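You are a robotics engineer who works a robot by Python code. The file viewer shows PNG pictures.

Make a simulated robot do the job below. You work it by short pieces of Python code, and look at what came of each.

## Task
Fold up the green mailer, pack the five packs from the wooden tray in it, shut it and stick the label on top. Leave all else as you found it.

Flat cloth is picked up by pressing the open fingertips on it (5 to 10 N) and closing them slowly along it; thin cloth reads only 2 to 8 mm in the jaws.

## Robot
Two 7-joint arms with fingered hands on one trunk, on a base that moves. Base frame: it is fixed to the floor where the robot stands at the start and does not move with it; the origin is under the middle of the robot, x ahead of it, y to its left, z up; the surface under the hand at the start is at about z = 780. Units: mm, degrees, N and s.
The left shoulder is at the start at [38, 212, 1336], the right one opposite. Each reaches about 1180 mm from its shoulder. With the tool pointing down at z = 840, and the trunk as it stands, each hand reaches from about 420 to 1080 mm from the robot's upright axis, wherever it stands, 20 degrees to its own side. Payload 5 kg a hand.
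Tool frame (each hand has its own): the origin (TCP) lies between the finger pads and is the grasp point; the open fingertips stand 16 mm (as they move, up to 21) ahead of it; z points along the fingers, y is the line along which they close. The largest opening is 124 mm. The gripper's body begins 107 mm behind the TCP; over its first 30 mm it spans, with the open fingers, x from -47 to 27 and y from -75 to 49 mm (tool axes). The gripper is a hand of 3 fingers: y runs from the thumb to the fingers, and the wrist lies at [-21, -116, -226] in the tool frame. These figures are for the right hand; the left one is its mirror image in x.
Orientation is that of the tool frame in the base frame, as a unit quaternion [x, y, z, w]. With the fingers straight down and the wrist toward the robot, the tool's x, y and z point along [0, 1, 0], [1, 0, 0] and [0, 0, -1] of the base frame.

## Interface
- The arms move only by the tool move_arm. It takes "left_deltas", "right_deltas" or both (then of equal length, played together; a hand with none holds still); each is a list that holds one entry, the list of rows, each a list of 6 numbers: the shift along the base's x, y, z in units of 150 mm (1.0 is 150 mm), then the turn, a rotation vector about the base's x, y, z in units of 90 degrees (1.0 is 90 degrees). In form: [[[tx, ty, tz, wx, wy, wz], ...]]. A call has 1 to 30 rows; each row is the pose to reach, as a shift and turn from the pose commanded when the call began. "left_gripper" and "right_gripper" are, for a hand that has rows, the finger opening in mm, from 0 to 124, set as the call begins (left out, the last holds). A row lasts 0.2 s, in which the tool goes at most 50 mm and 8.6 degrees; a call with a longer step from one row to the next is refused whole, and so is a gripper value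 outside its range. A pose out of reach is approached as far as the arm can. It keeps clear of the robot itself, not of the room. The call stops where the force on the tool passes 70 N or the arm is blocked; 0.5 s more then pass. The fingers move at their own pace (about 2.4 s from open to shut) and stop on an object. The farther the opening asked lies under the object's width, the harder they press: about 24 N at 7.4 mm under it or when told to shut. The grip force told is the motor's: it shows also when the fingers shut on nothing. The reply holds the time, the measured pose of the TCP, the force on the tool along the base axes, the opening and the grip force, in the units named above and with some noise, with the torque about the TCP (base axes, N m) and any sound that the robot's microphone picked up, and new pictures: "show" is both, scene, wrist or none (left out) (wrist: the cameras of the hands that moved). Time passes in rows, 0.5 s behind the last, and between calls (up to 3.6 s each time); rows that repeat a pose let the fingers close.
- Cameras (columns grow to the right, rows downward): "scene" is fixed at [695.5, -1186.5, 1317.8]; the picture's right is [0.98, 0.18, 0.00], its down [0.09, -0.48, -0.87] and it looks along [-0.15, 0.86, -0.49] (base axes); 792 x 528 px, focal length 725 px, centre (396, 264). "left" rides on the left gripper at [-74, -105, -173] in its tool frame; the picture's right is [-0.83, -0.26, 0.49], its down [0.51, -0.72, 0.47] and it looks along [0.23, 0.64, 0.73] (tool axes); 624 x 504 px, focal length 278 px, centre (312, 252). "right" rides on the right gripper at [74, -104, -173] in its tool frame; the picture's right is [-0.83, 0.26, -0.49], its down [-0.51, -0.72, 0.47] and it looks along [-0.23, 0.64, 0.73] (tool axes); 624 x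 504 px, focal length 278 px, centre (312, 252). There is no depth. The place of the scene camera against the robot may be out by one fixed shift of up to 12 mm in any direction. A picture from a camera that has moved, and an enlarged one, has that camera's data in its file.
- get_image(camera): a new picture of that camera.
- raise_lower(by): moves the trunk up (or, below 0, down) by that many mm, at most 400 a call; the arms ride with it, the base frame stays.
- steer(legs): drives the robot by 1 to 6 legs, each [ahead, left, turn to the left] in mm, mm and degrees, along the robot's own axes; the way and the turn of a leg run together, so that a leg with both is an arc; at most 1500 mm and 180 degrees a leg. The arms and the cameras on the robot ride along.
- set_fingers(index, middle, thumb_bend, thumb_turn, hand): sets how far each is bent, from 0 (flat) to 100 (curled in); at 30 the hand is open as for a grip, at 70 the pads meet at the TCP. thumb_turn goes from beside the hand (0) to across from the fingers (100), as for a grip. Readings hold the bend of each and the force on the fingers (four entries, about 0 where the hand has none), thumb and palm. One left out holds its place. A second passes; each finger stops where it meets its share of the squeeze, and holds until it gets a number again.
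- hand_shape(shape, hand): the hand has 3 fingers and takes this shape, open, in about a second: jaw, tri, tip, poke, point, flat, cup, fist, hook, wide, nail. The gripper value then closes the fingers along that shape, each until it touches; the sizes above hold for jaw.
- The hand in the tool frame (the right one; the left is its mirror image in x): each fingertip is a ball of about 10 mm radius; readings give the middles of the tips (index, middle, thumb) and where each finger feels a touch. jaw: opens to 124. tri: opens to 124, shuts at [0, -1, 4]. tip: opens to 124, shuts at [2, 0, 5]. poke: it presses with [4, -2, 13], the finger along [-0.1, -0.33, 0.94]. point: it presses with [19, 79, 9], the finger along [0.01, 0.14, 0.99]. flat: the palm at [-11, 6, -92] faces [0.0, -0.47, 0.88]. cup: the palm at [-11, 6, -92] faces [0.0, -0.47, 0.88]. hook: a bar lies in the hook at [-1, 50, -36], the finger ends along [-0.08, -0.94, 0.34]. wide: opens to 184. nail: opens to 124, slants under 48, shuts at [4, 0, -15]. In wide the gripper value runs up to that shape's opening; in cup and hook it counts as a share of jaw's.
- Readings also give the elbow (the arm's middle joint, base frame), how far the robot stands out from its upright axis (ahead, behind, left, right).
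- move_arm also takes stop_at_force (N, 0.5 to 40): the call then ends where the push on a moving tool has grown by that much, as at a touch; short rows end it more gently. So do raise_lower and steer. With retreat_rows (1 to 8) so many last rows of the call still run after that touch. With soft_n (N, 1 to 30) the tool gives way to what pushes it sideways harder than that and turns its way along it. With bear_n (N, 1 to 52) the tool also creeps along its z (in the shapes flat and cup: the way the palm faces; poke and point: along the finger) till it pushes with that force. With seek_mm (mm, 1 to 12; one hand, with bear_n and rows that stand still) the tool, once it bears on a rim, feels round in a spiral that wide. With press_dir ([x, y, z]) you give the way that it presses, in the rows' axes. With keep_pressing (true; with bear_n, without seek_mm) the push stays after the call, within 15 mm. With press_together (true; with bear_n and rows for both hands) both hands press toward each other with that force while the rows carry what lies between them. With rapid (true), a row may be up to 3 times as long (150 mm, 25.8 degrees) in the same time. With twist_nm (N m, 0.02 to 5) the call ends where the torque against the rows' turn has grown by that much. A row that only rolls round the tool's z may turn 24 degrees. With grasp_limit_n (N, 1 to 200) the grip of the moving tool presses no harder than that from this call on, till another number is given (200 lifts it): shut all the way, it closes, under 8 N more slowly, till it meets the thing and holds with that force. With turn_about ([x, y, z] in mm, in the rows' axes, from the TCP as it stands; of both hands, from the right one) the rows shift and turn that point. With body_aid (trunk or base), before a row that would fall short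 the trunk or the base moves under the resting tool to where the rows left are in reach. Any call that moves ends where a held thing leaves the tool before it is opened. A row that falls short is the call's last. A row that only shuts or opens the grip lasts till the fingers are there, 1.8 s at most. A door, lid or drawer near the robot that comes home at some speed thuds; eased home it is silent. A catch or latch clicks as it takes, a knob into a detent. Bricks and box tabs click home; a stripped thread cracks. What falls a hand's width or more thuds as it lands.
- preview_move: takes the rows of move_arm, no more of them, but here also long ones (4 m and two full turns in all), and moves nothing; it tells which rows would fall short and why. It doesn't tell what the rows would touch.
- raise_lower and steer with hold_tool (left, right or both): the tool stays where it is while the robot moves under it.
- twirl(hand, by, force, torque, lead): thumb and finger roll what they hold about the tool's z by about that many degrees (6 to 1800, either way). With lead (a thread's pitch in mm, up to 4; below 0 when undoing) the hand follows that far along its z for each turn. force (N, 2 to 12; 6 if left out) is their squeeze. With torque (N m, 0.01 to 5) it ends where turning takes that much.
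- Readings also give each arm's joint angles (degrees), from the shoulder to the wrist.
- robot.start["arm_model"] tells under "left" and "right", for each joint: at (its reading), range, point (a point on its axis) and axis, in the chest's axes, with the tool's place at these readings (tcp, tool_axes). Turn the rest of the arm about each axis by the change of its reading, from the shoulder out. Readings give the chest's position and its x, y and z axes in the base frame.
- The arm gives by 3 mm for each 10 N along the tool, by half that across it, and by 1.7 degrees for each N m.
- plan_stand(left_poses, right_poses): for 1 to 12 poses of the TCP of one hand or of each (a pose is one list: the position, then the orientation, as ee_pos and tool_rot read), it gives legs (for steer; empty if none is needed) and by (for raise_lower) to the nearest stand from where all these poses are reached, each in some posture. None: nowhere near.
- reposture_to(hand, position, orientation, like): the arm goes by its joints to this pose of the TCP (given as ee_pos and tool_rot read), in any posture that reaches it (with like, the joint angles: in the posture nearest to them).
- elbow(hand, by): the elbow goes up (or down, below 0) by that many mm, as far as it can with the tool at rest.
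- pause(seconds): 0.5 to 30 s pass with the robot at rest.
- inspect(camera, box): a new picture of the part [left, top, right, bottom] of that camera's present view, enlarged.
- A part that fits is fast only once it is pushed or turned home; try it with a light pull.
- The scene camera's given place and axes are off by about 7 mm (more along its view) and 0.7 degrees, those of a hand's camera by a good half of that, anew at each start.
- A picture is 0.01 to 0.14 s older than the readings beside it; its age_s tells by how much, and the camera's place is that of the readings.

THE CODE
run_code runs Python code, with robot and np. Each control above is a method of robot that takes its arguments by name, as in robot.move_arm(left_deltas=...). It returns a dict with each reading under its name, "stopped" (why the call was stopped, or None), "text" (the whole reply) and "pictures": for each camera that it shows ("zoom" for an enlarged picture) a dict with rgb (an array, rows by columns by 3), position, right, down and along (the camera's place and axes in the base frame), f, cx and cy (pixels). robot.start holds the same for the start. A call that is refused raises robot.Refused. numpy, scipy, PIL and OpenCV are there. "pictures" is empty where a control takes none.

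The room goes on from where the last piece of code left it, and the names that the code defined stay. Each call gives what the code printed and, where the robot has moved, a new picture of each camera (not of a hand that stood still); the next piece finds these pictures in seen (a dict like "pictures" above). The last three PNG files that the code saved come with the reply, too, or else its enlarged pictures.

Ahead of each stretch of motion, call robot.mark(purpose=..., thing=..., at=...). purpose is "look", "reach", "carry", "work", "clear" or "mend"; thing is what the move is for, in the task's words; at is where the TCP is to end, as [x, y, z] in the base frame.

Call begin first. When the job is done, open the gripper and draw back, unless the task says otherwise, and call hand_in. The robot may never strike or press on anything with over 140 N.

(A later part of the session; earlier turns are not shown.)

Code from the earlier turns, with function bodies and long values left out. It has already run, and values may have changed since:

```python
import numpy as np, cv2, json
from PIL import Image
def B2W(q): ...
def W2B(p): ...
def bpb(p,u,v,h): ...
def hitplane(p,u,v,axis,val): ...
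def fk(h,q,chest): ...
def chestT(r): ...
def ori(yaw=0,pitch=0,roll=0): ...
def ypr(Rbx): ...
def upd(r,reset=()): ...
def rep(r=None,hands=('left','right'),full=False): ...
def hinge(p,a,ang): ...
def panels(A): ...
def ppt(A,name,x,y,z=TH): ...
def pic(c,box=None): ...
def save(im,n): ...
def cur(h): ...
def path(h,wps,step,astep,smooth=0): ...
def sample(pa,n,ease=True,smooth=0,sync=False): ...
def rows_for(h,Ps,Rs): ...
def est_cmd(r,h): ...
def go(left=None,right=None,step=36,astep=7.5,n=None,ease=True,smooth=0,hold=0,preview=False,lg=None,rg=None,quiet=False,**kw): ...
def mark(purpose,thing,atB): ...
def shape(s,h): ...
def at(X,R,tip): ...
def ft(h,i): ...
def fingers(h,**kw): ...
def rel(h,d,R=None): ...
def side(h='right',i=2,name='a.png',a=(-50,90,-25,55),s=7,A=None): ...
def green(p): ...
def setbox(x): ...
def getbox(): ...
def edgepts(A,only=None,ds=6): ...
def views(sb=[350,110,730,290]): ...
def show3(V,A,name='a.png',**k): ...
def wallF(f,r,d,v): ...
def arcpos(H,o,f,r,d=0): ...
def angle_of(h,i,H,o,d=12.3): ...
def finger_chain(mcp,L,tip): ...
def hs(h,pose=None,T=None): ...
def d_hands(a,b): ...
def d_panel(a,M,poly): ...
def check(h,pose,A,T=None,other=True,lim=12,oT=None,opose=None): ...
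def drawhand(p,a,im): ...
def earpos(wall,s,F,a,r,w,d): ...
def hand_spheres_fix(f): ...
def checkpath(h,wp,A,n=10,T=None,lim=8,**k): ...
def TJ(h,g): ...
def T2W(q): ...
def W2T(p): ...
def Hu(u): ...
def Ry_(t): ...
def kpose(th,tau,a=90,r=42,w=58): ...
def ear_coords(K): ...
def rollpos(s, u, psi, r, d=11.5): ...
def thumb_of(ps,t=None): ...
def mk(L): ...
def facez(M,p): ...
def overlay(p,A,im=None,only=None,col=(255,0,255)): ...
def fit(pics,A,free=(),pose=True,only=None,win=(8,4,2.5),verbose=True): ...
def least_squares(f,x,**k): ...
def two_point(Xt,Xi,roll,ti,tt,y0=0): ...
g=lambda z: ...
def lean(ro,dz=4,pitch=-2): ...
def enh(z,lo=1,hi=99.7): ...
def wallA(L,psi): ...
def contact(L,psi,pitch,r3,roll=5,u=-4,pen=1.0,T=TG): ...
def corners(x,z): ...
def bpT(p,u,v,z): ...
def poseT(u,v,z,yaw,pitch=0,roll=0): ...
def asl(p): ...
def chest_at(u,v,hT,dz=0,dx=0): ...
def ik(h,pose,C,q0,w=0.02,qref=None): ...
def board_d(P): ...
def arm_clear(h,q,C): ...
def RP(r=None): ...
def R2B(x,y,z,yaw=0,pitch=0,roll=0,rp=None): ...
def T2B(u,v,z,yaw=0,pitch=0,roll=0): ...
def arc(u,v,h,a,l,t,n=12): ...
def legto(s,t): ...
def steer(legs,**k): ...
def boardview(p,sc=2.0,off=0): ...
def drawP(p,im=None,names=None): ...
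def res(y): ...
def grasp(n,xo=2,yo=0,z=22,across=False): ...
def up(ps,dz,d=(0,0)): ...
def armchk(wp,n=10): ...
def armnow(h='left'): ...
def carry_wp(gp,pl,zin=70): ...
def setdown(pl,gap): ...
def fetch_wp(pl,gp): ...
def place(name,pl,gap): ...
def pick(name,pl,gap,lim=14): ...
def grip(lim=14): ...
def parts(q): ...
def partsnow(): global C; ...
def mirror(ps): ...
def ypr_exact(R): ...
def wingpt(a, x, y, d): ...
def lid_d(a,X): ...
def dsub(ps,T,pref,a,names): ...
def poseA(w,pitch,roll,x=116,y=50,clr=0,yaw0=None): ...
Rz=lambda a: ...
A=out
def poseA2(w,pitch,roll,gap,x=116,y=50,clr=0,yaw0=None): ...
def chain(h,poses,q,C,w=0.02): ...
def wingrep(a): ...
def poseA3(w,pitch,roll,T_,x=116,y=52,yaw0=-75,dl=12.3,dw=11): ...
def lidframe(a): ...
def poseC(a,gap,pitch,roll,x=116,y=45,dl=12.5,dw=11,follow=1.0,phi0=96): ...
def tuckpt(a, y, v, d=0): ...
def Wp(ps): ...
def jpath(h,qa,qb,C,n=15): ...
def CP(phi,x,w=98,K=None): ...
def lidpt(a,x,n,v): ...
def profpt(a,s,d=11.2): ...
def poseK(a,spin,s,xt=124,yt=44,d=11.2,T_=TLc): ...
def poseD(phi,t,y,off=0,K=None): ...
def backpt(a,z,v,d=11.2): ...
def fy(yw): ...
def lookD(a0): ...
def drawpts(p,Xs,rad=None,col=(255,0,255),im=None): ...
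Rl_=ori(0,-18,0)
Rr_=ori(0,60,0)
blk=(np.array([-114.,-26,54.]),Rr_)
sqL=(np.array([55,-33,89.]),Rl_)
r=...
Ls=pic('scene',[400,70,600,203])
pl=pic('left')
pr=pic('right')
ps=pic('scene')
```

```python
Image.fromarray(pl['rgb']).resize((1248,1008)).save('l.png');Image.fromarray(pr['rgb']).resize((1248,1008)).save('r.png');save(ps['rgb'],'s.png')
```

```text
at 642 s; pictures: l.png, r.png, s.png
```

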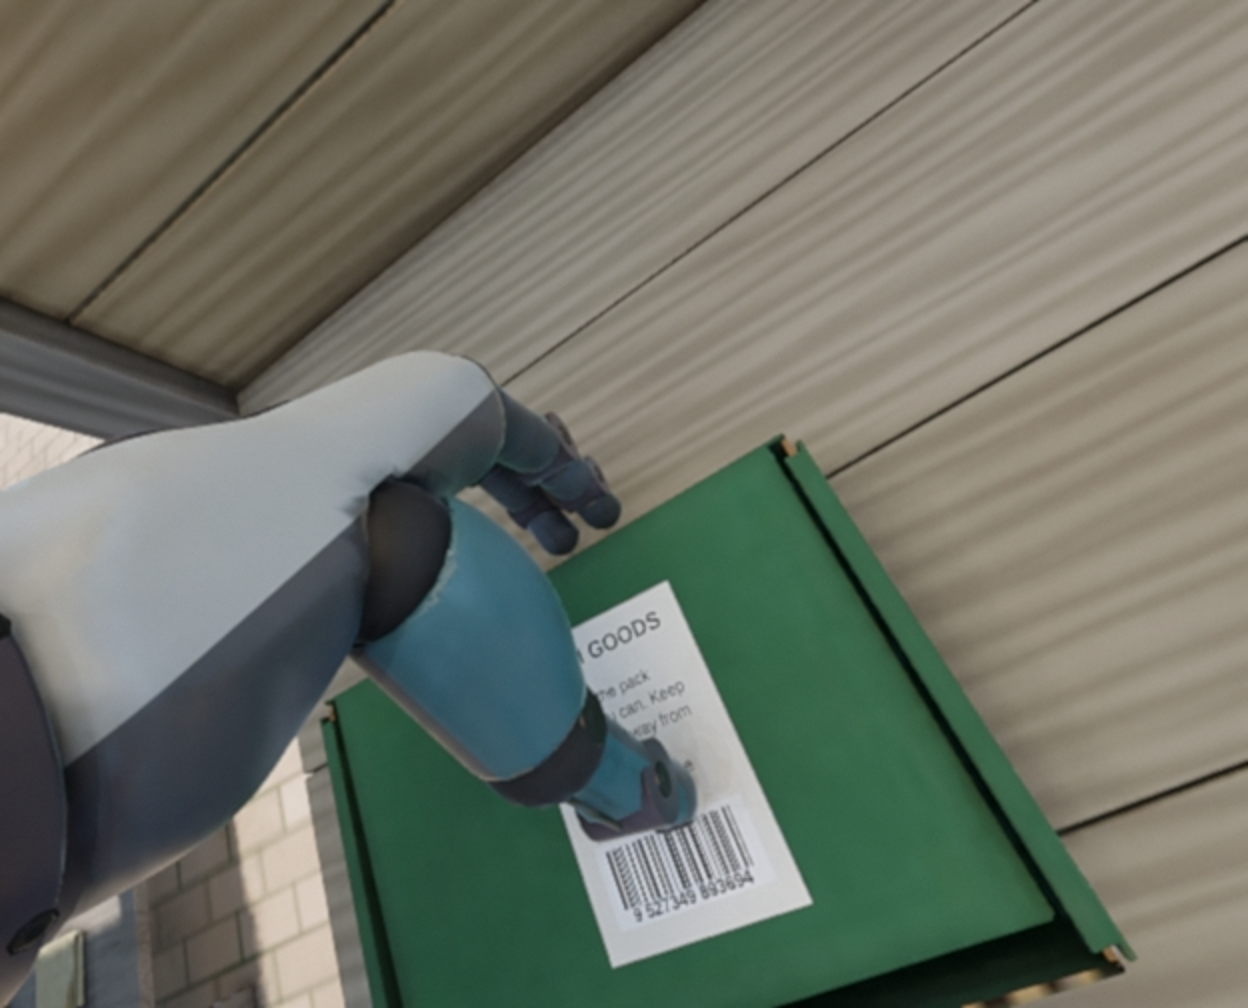

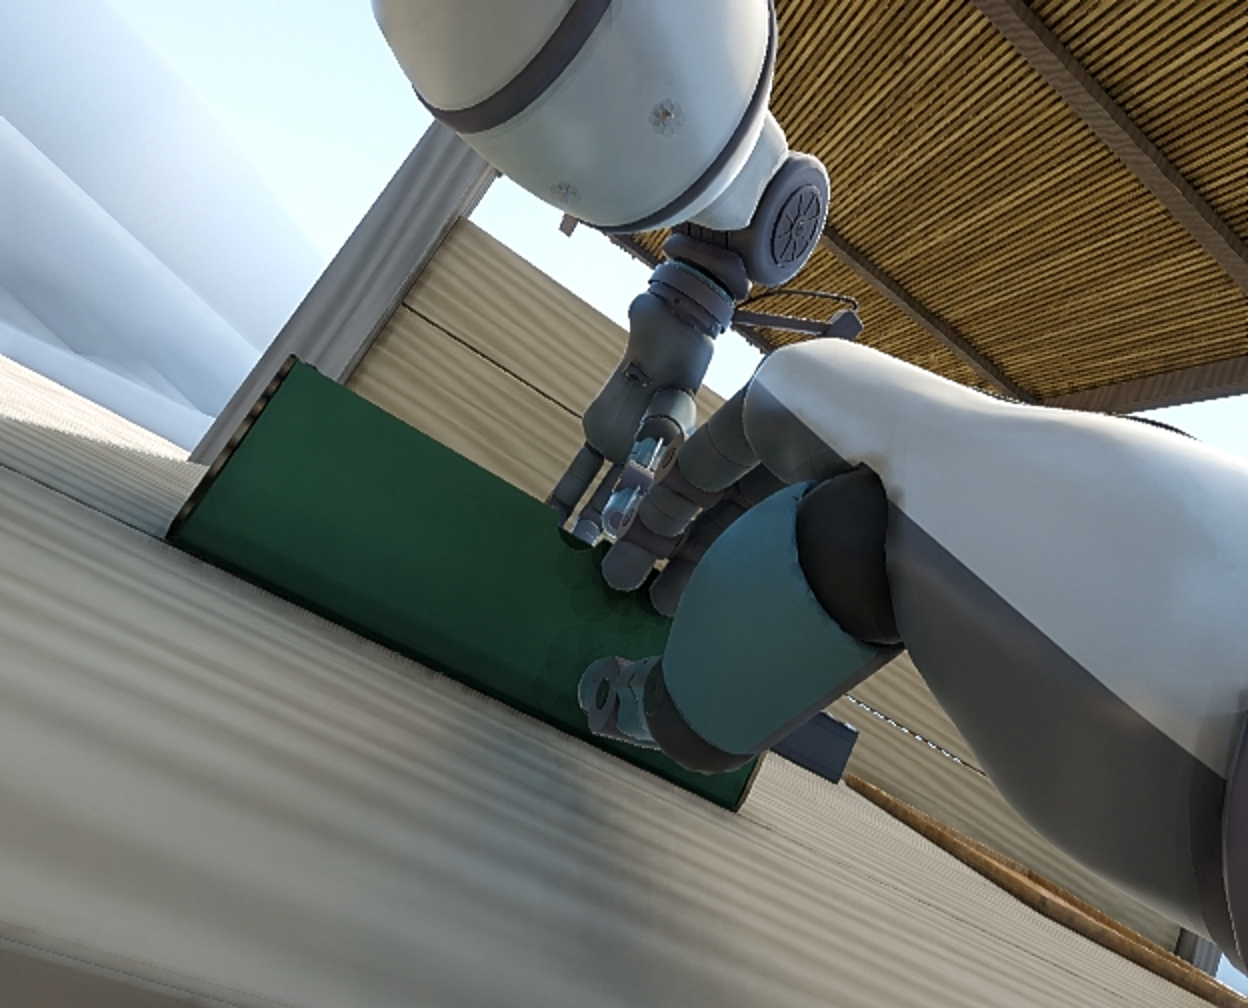

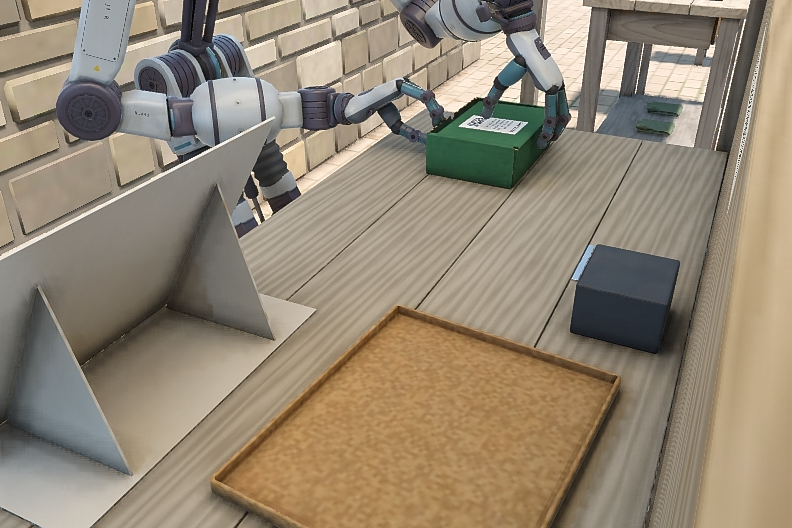

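```python
mark('mend','green mailer: square up the back wall',[30,-33,89])
r=go(left=[(np.array([30,-33,89.]),Rl_)],right=[(np.array([-110,-26,54.]),Rr_)],n=7,ease=False,stop_at_force=9)
V=[pic('scene',[400,70,600,203]),pic('left'),pic('right')]
A2=fit(V,dict(A),free=('F','K'),only=('base','F','K','L','R'),win=(6,3,2))
save(V[0]['rgb'],'s.png');Image.fromarray(V[1]['rgb']).resize((1248,1008)).save('l.png')
```

```text
t 644.3 stopped: None []
left B [ 31.5 -30.7  86.3] ypr [  0.4 -17.6   0.1] F [ 7.9 -0.6 -1.5] gap 98.9 ff [3.8, 3.9, 0.0, 0.0, 0.1, 0.0] bend [37.0, 36.0, 39.0, 99.0]
   tips [[88.5, -39.6, 62.9], [89.4, -14.7, 63.2], [-27.4, -30.7, 101.6]] elb [-281.  306.  192.] q [52.7, 15.2, -47.9, 100.9, 23.4, -100.3, 48.5]
right B [-114.1  -27.5   51.4] ypr [ 0.1 59.9  0.2] F [-7.   0.3  0.8] gap 30.5 ff [4.4, 2.4, 0.0, 0.0, 0.1, 0.0] bend [62.0, 61.0, 60.0, 100.0]
   tips [[-98.0, -18.9, 68.5], [-96.8, -43.1, 70.0], [-123.4, -27.3, 28.0]] elb [-696. -345.  110.] q [-4.5, 16.4, -36.9, 115.0, -101.6, -42.2, 99.4]
TEXT: ["left joints allow a turn about the tool's z of: [220.0, -30.0]", "right joints allow a turn about the tool's z of: [30.0, -270.0]"]
box [632.59 199.96 -16.43] {'F': 91.7, 'K': 88.2} n [196, 100, 79] med 0.63
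at 644 s; pictures: scene, right, left, s.png, l.png
```

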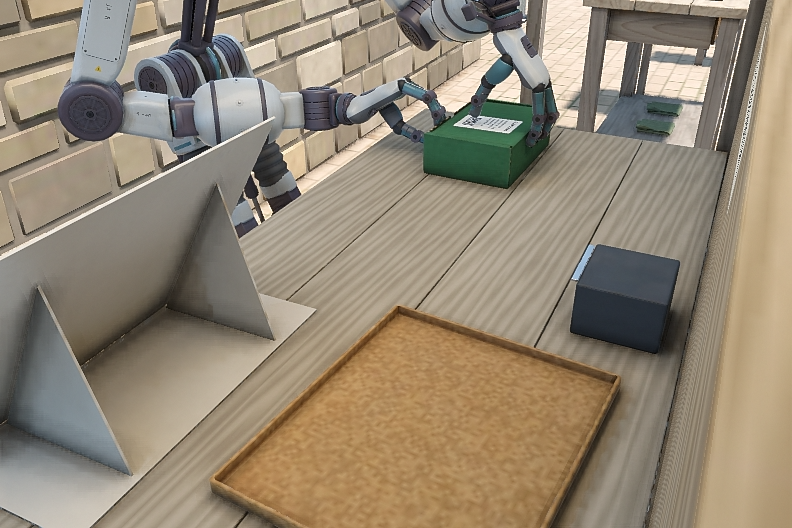

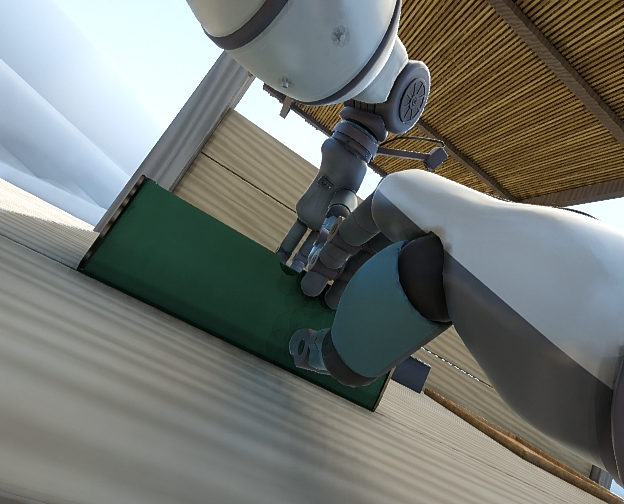

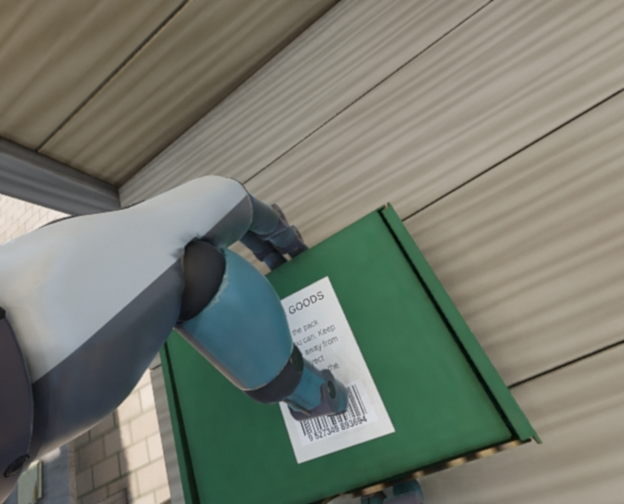

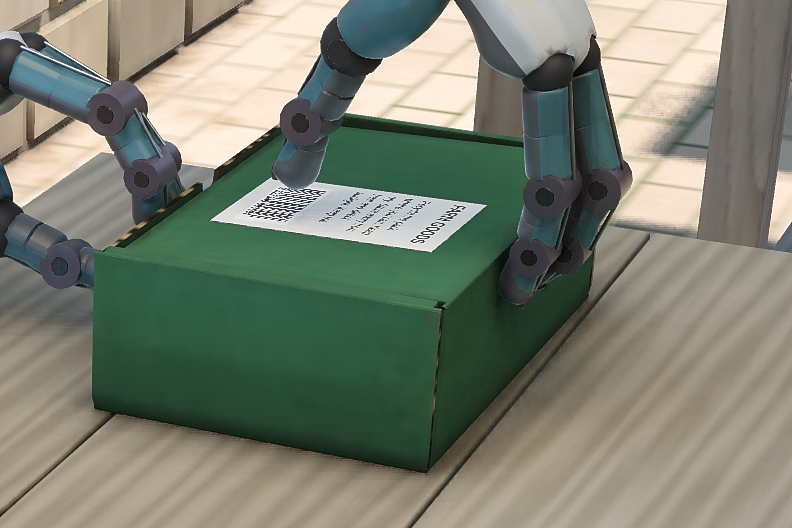

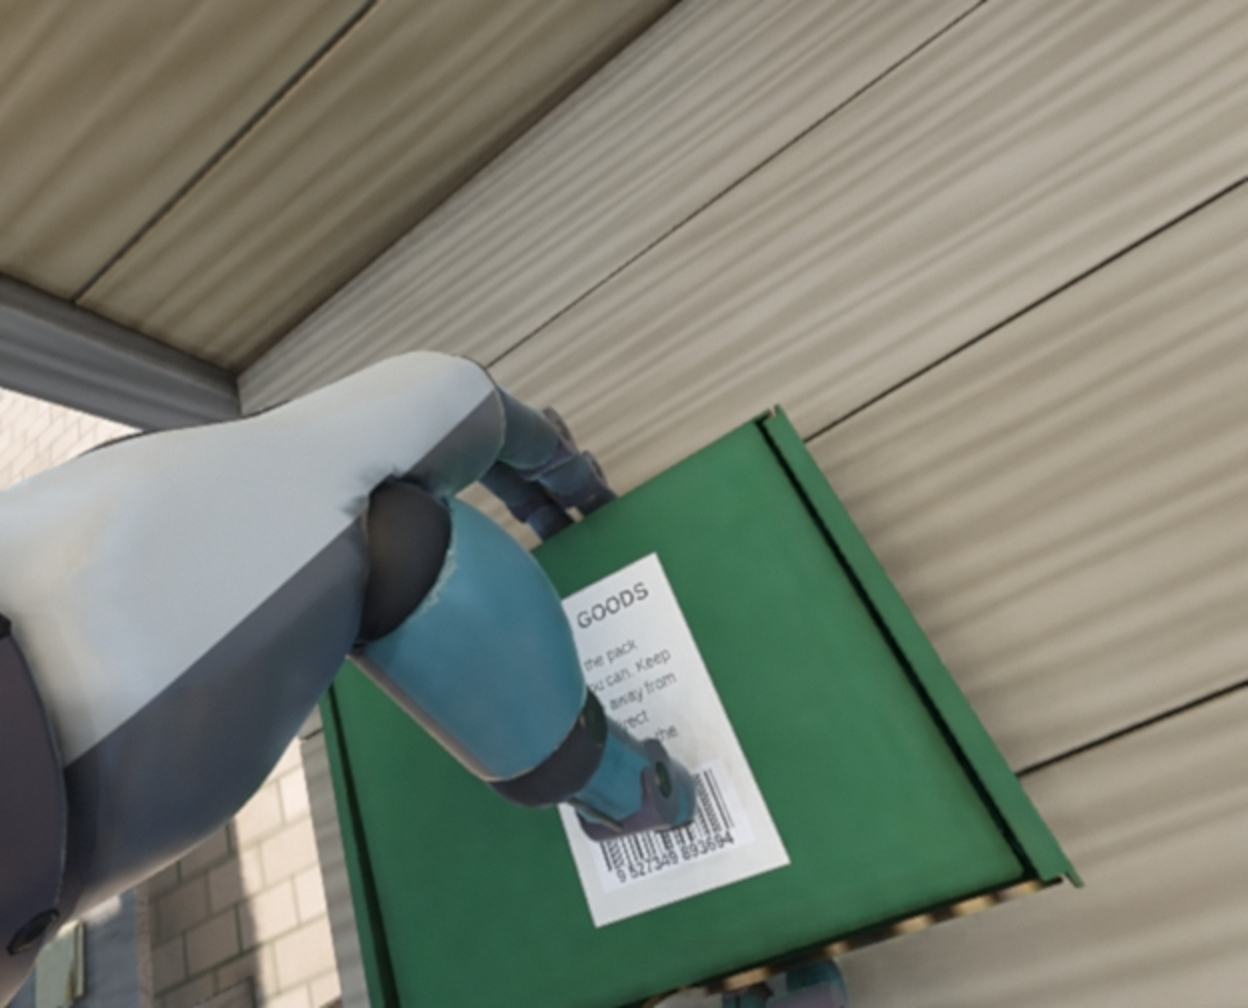

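```python
A=A2
pL,RL=cur('left');pR,RR=cur('right')
print(pL,pR)
mark('clear','green mailer',pL+[20,0,60])
L=[(pL+[17,0,3],RL),(pL+[21,0,25],RL),(pL+[20,4,60],RL)]
R_=[(pR+[-15,0,4],RR),(pR+[-21,-8,25],RR),(pR+[-22,-25,60],ori(3,54,0))]
go(left=L,right=R_,n=7,smooth=1,preview=True)
```

```text
[ 34.10263263 -32.9595818   89.        ] [-105.96562964  -27.49314752   54.        ]
7 rows: every row is in reach
left fingertips at the last pose, as now bent (base frame): [[729.0, 134.0, 905.0], [736.0, 157.0, 905.0], [620.0, 174.0, 944.0]]
right fingertips at the last pose, as now bent (base frame): [[512.0, 189.0, 908.0], [507.0, 166.0, 909.0], [481.0, 189.0, 871.0]]
at 644 s; pictures: scene
```

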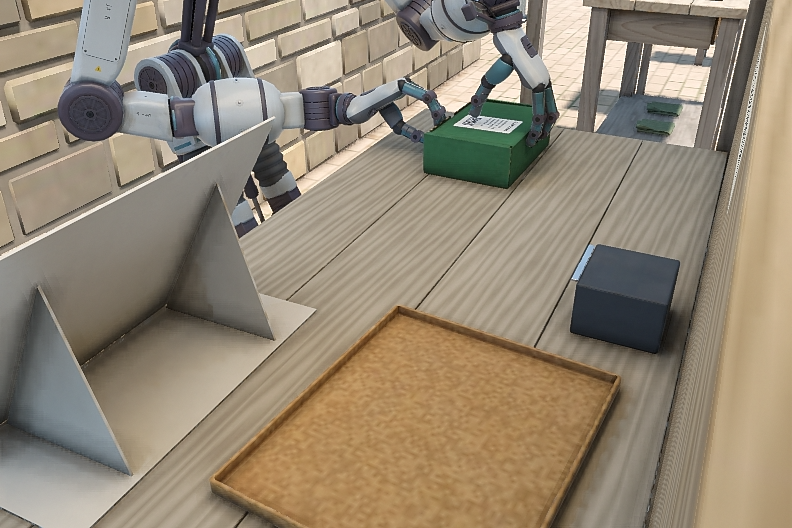

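```python
r=go(left=L,right=R_,n=7,smooth=1)
V=[pic('scene',[400,70,600,203]),pic('left'),pic('right')]
A2=fit(V,dict(A),free=('F','K'),only=('base','F','K','L','R'),win=(6,3,2))
A3=fit(V,dict(A2),free=('lid',),pose=False,only=('lid',),win=(6,3,2))
save(V[0]['rgb'],'s.png');Image.fromarray(V[1]['rgb']).resize((1248,1008)).save('l.png');Image.fromarray(V[2]['rgb']).resize((1248,1008)).save('r.png')
```

```text
t 646.2 stopped: None []
left B [ 53.5 -27.1 145.8] ypr [  0.8 -18.   -0.1] F [-0.  -0.6 -0.5] gap 96.5 ff [0.0, 0.0, 0.1, 0.1, 0.0, 0.0] bend [38.0, 38.0, 39.0, 99.0]
   tips [[108.2, -33.9, 122.4], [108.5, -10.4, 123.7], [-5.3, -27.5, 161.5]] elb [-251.  299.  214.] q [56.8, 14.0, -45.3, 101.2, 26.2, -105.5, 47.3]
right B [-131.   -51.6  112.9] ypr [ 2.9 53.8  0.3] F [ 1.1 -1.1  0. ] gap 31.8 ff [0.0, 0.0, 0.1, 0.0, 0.1, 0.0] bend [60.0, 60.0, 59.0, 100.0]
   tips [[-112.8, -42.4, 130.5], [-111.6, -66.9, 129.6], [-143.5, -52.3, 90.2]] elb [-724. -360.  128.] q [-9.8, 17.3, -32.0, 128.9, -80.2, -35.9, 77.3]
TEXT: ["left joints allow a turn about the tool's z of: [210.0, -120.0]", "right joints allow a turn about the tool's z of: [20.0, -280.0]"]
box [629.19 199.31 -16.41] {'F': 91.7, 'K': 88.4} n [230, 97, 103] med 0.56
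box [629.19 199.31 -16.41] {'lid': 99.7} n [1, 15, 26] med 1.03
at 646 s; pictures: scene, right, left, s.png, l.png, r.png
```

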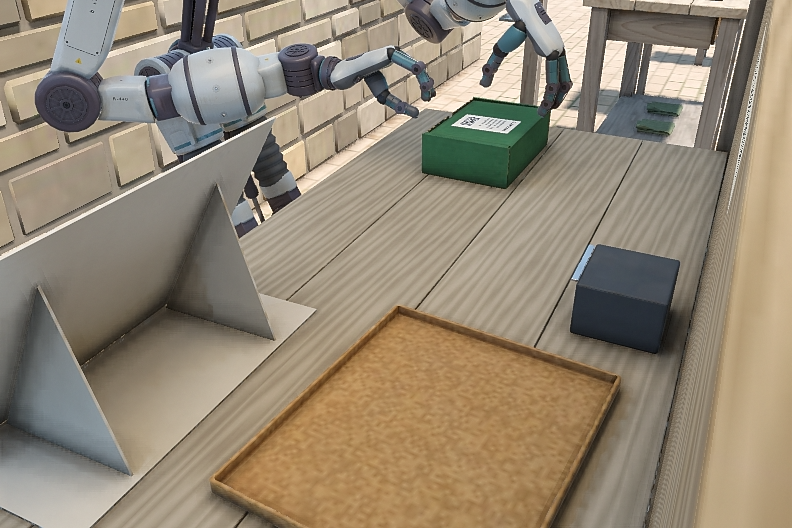

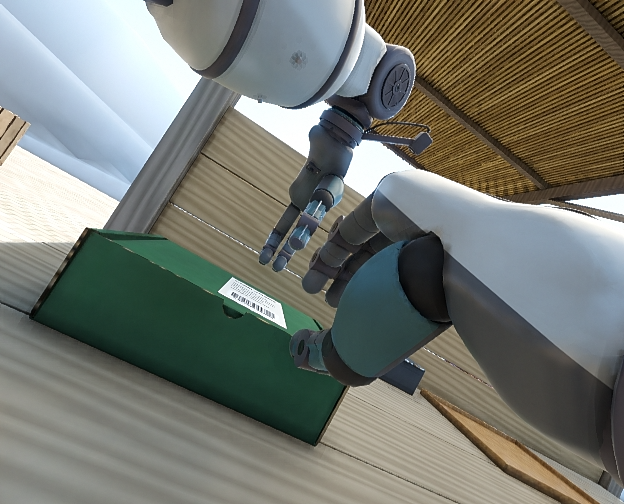

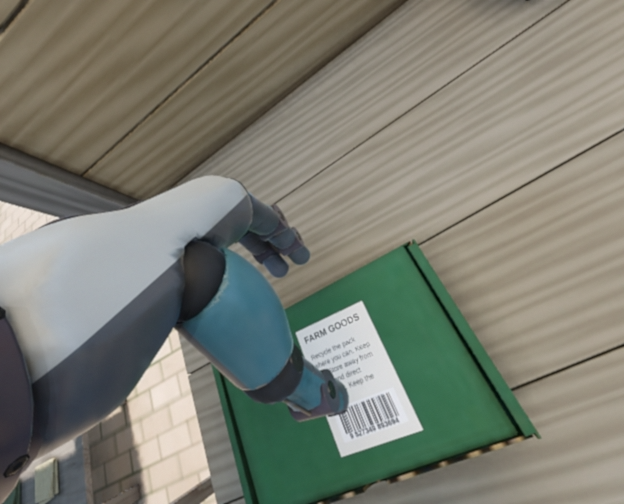

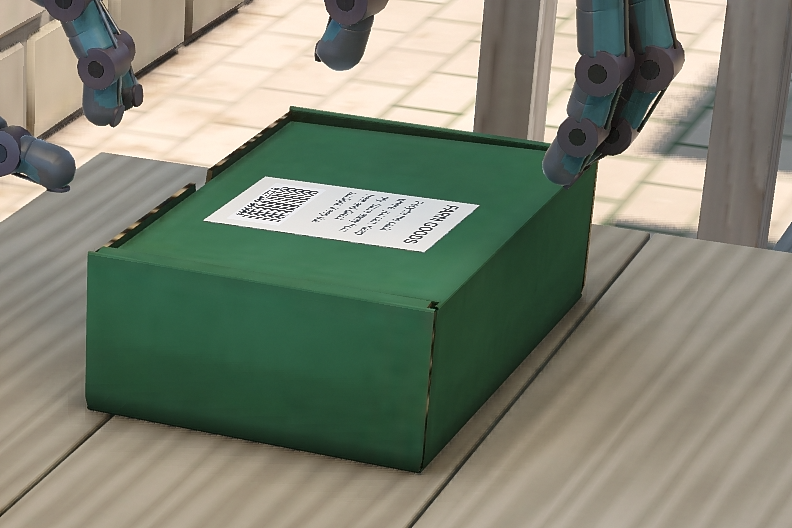

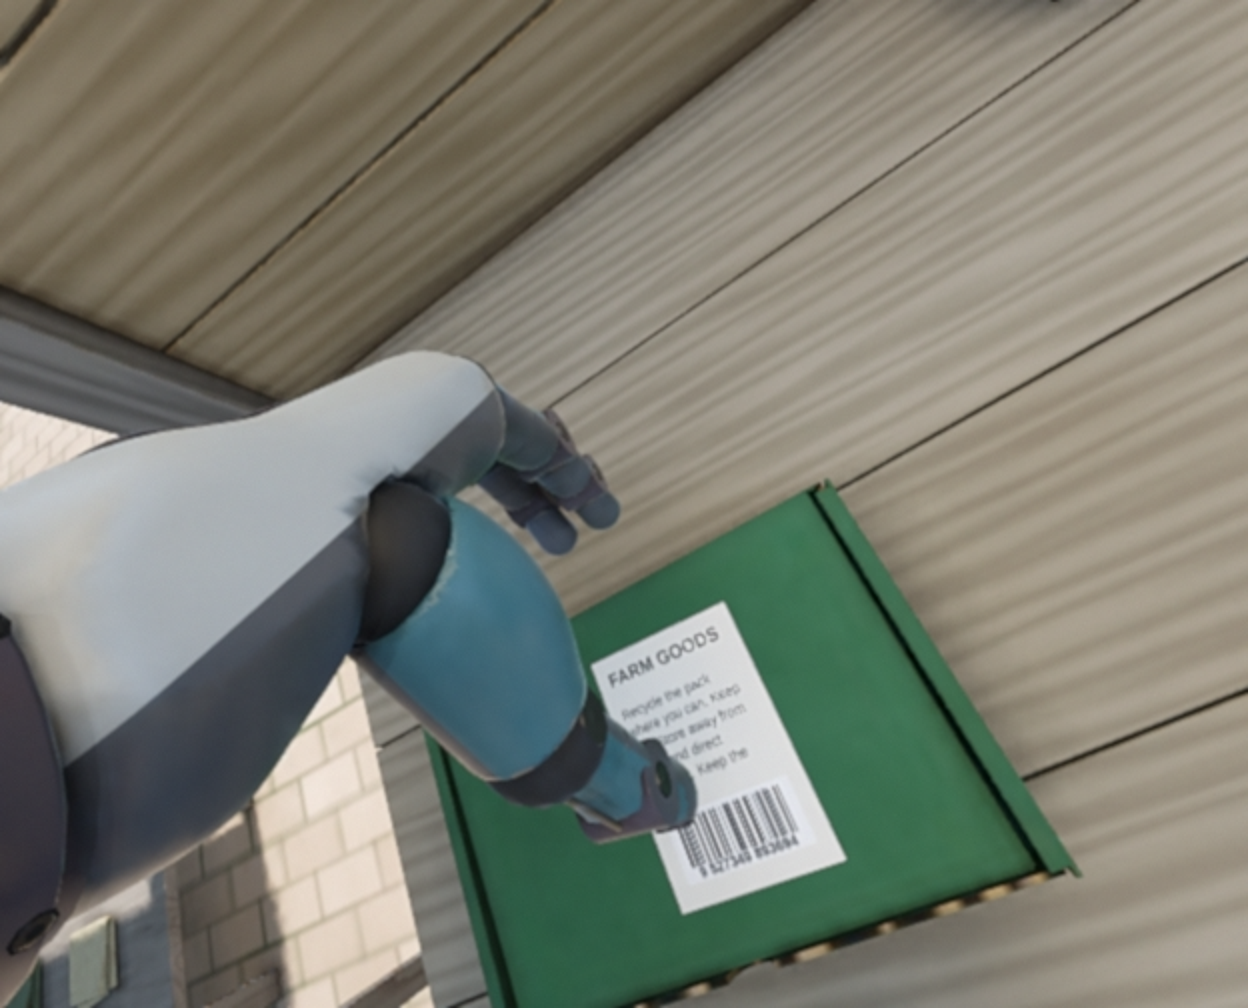

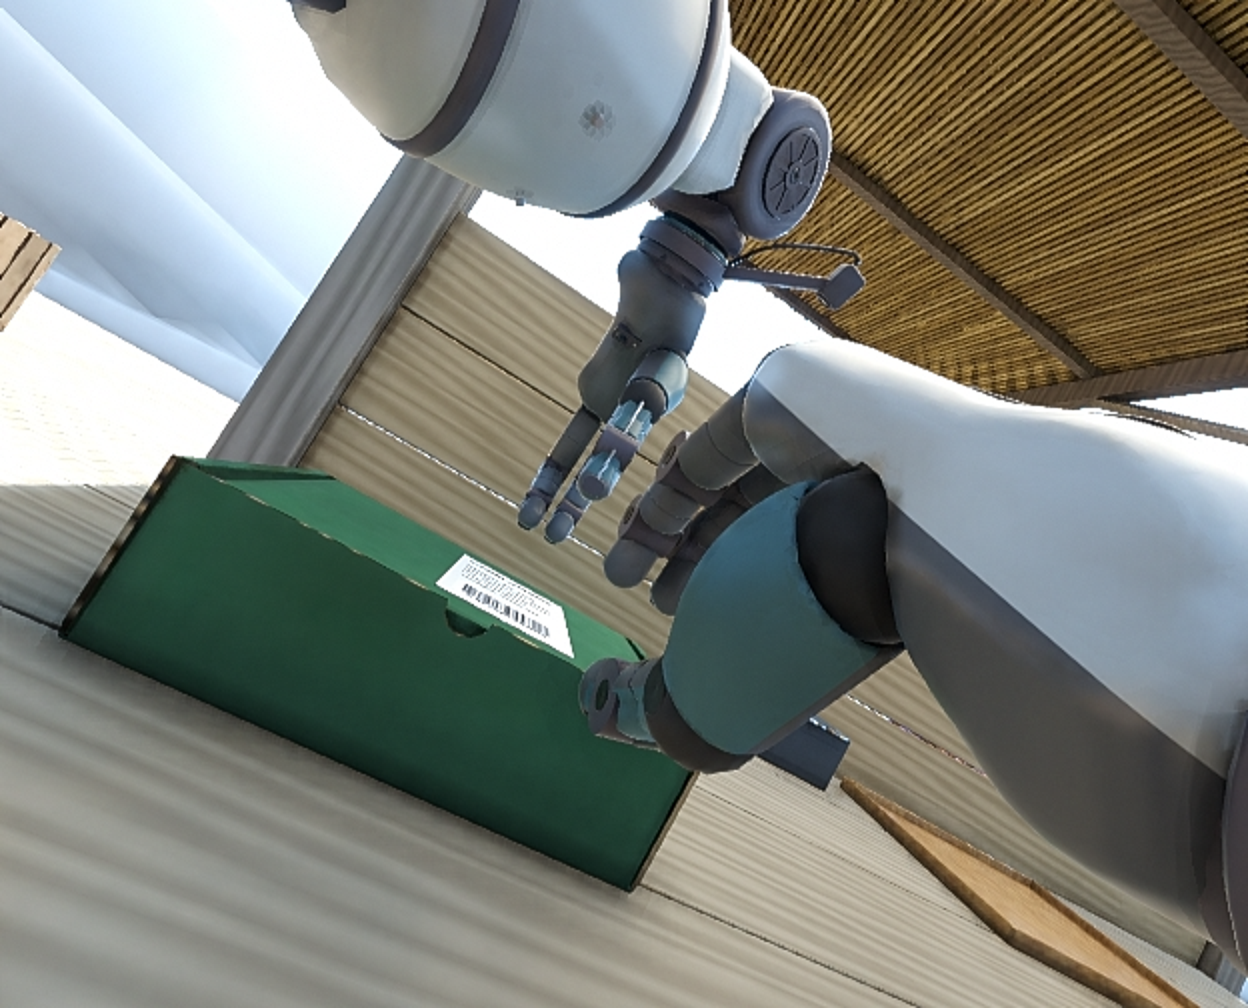

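```python
A=A2
pL,RL=cur('left');pR,RR=cur('right')
L=[(np.array([35,20,195.]),ori(3,-10,0)),(np.array([-15,110,235.]),ori(6,0,0))]
R_=[(np.array([-120,-110,160.]),ori(9,44,0)),(np.array([-95,-215,215.]),ori(14,32,0))]
go(left=L,right=R_,smooth=1,preview=True)
```

```text
7 rows: right hand would fall short: row 5, 6, 7 (row 5: joint 4 at its end (1 is at the shoulder); short by 31.0 mm and 4.0 degrees; no clear posture reaches the last pose from here; it does with the base 0.0 mm ahead and 100.0 to the left; it does with the tool turned by [9.0, 10.0, 6.0] degrees about the base axes; with body_aid the robot looks for a place from which the rows are in reach)
left fingertips at the last pose, as now bent (base frame): [[703.0, 292.0, 1009.0], [707.0, 316.0, 1010.0], [586.0, 321.0, 1011.0]]
right fingertips at the last pose, as now bent (base frame): [[499.0, 27.0, 1003.0], [498.0, 3.0, 1003.0], [454.0, 21.0, 978.0]]
at 646 s; pictures: scene
```

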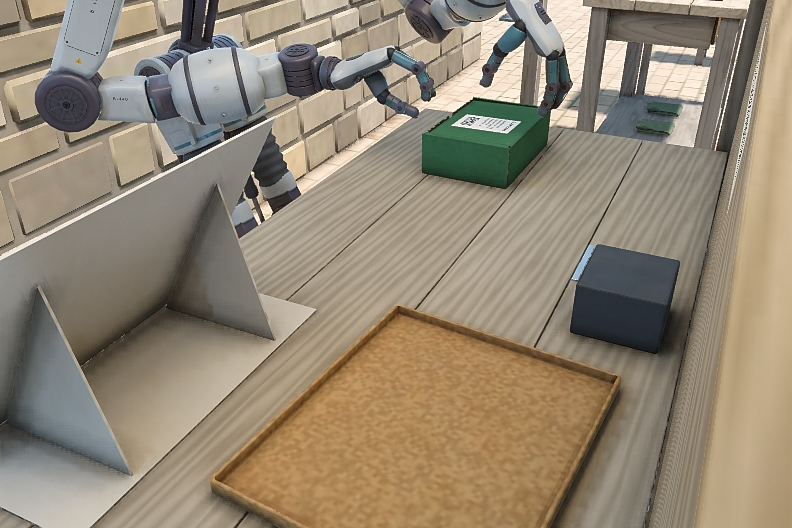

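```python
for R_ in ([(np.array([-110,-110,160.]),ori(9,42,0)),(np.array([-60,-215,215.]),ori(14,25,0))],
           [(np.array([-110,-110,160.]),ori(9,40,0)),(np.array([-70,-220,220.]),ori(10,15,0))],
           [(np.array([-105,-110,165.]),ori(9,42,0)),(np.array([-30,-220,225.]),ori(14,25,0))]):
    go(left=L,right=R_,smooth=1,preview=True)
```

```text
7 rows: right hand would fall short: row 5 (row 5: joint 4 at its end (1 is at the shoulder); short by 11.0 mm and 2.0 degrees; another posture of the arm reaches the last pose; with body_aid the robot looks for a place from which the rows are in reach)
left fingertips at the last pose, as now bent (base frame): [[703.0, 292.0, 1009.0], [707.0, 316.0, 1010.0], [586.0, 321.0, 1011.0]]
right fingertips at the last pose, as now bent (base frame): [[533.0, 17.0, 1000.0], [532.0, -7.0, 1000.0], [486.0, 11.0, 980.0]]
7 rows: right hand would fall short: row 4, 5, 6, 7 (row 4: joint 4 at its end (1 is at the shoulder); short by 15.0 mm and 3.0 degrees; the last pose is in reach with the trunk moved by -450.0 mm; with body_aid the robot looks for a place from which the rows are in reach)
left fingertips at the last pose, as now bent (base frame): [[703.0, 292.0, 1009.0], [707.0, 316.0, 1010.0], [586.0, 321.0, 1011.0]]
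right fingertips at the last pose, as now bent (base frame): [[523.0, 13.0, 1001.0], [521.0, -11.0, 1000.0], [473.0, 11.0, 989.0]]
8 rows: every row is in reach
left fingertips at the last pose, as now bent (base frame): [[703.0, 292.0, 1009.0], [707.0, 316.0, 1010.0], [586.0, 321.0, 1011.0]]
right fingertips at the last pose, as now bent (base frame): [[561.0, 4.0, 1010.0], [560.0, -20.0, 1010.0], [513.0, -2.0, 990.0]]
at 646 s; pictures: scene
```

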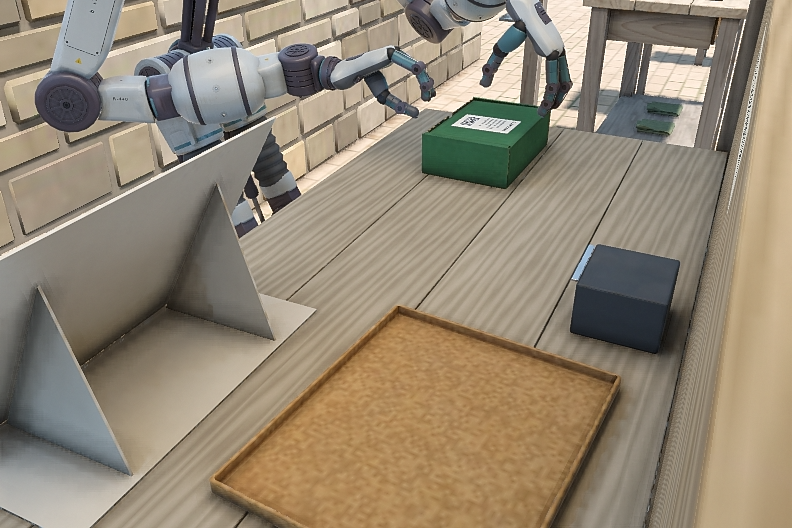

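```python
mark('clear','green mailer',R_[-1][0])
r=go(left=L,right=R_,smooth=1,lg=110,rg=110,hold=1)
V=[pic('scene',[400,70,600,203]),pic('left'),pic('right')]
A2=fit(V,dict(A),free=('F','K'),only=('base','F','K','L','R'),win=(6,3,2))
save(V[0]['rgb'],'s.png')
p0=robot.start['pictures']['scene']['rgb'];p1=robot.get_image(camera='scene')['pictures']['scene']['rgb']
save(np.vstack([p0,p1]),'cmp.png')
```

```text
t 648.5 stopped: None []
left B [-15.2 111.1 232.2] ypr [ 6.2 -0.1 -0.2] F [ 0.3 -0.3  0.5] gap 107.1 ff [0.0, 0.1, 0.0, 0.0, 0.1, 0.1] bend [35.0, 34.0, 36.0, 98.0]
   tips [[49.7, 110.4, 227.2], [48.1, 133.1, 227.9], [-81.1, 103.9, 228.9]] elb [-330.  439.  221.] q [49.3, 31.9, -38.7, 129.8, 21.2, -106.2, 53.0]
right B [ -31.9 -223.7  226. ] ypr [14.1 24.9  0.1] F [-0.1 -1.1  0.6] gap 109.1 ff [0.1, 0.0, 0.0, 0.0, 0.0, 0.0] bend [34.0, 35.0, 35.0, 98.0]
   tips [[25.0, -200.2, 249.1], [30.5, -225.0, 248.5], [-88.8, -237.5, 195.7]] elb [-499. -627.  294.] q [16.9, 58.2, -18.6, 140.4, 14.1, -57.2, 48.2]
TEXT: ["left joints allow a turn about the tool's z of: [250.0, -20.0]", "right joints allow a turn about the tool's z of: [120.0, -270.0]"]
box [629.5  201.42 -16.23] {'F': 91.8, 'K': 88.0} n [238, 127, 107] med 0.59
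at 648 s; pictures: scene, right, left, s.png, cmp.png
```

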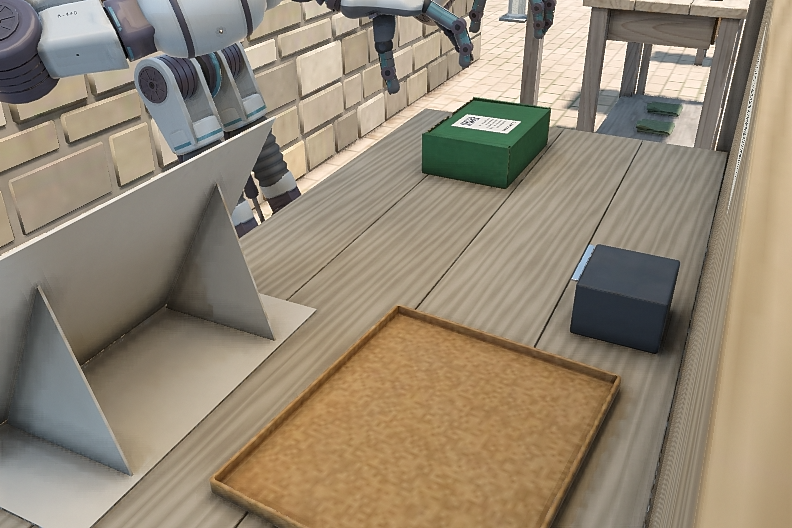

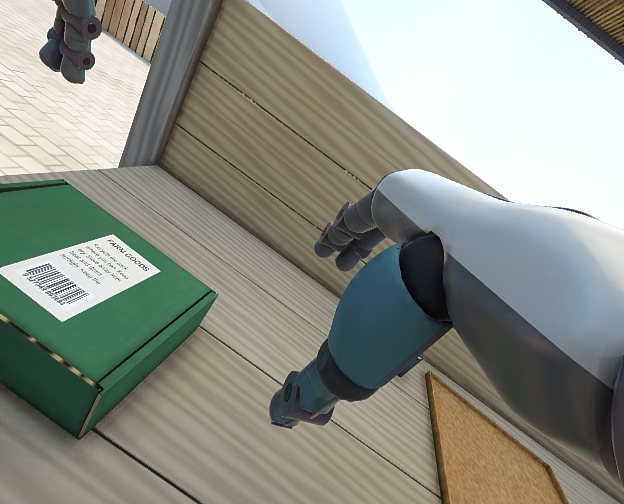

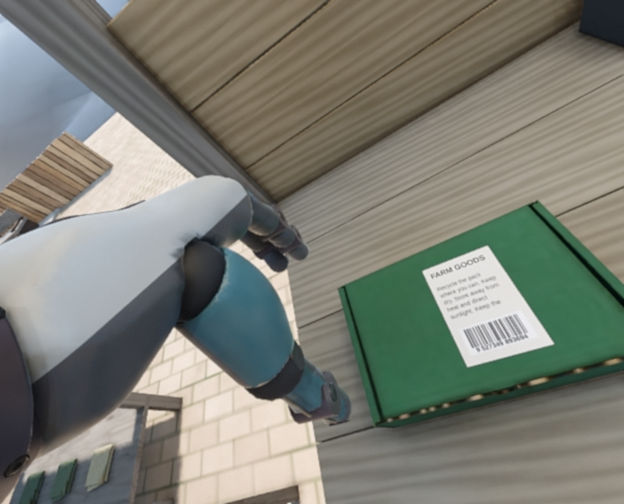

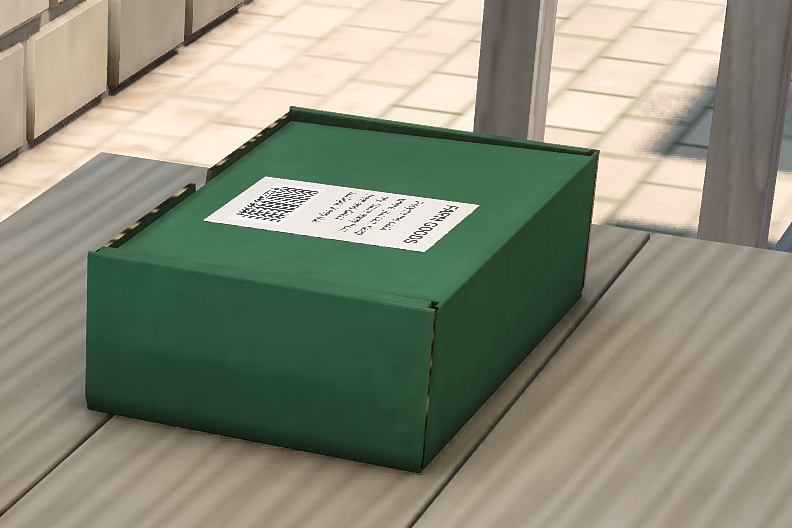

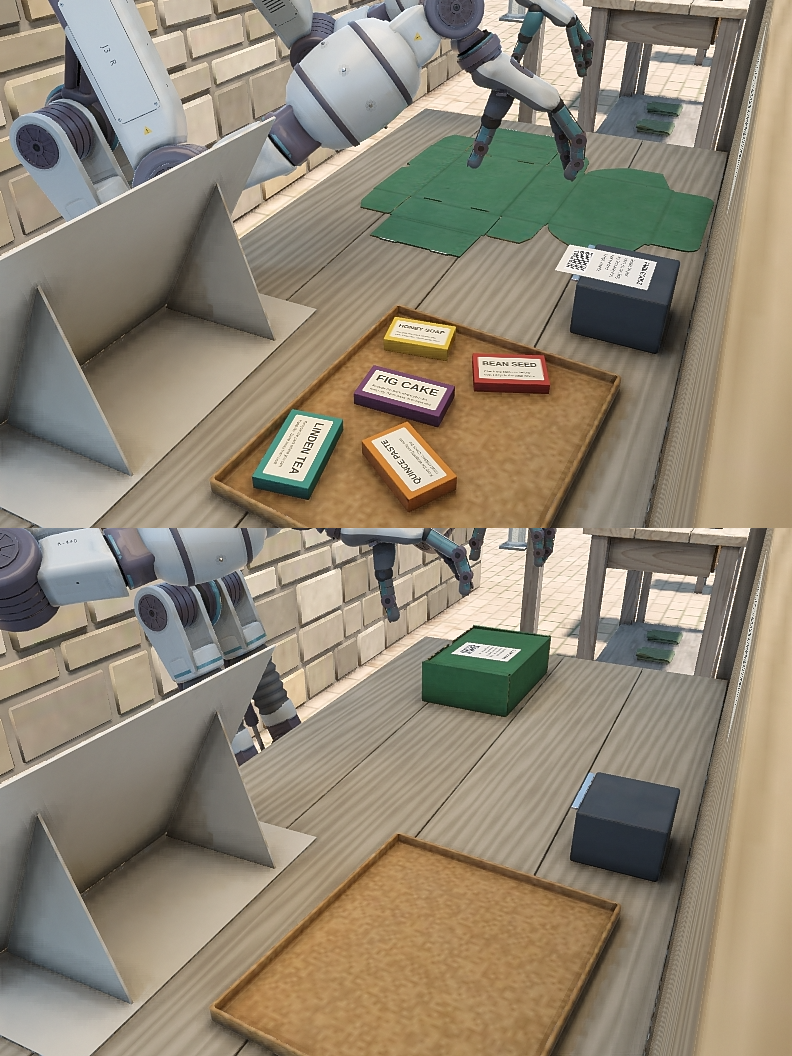

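Request:
hand_in()

```text
Handed in.
```

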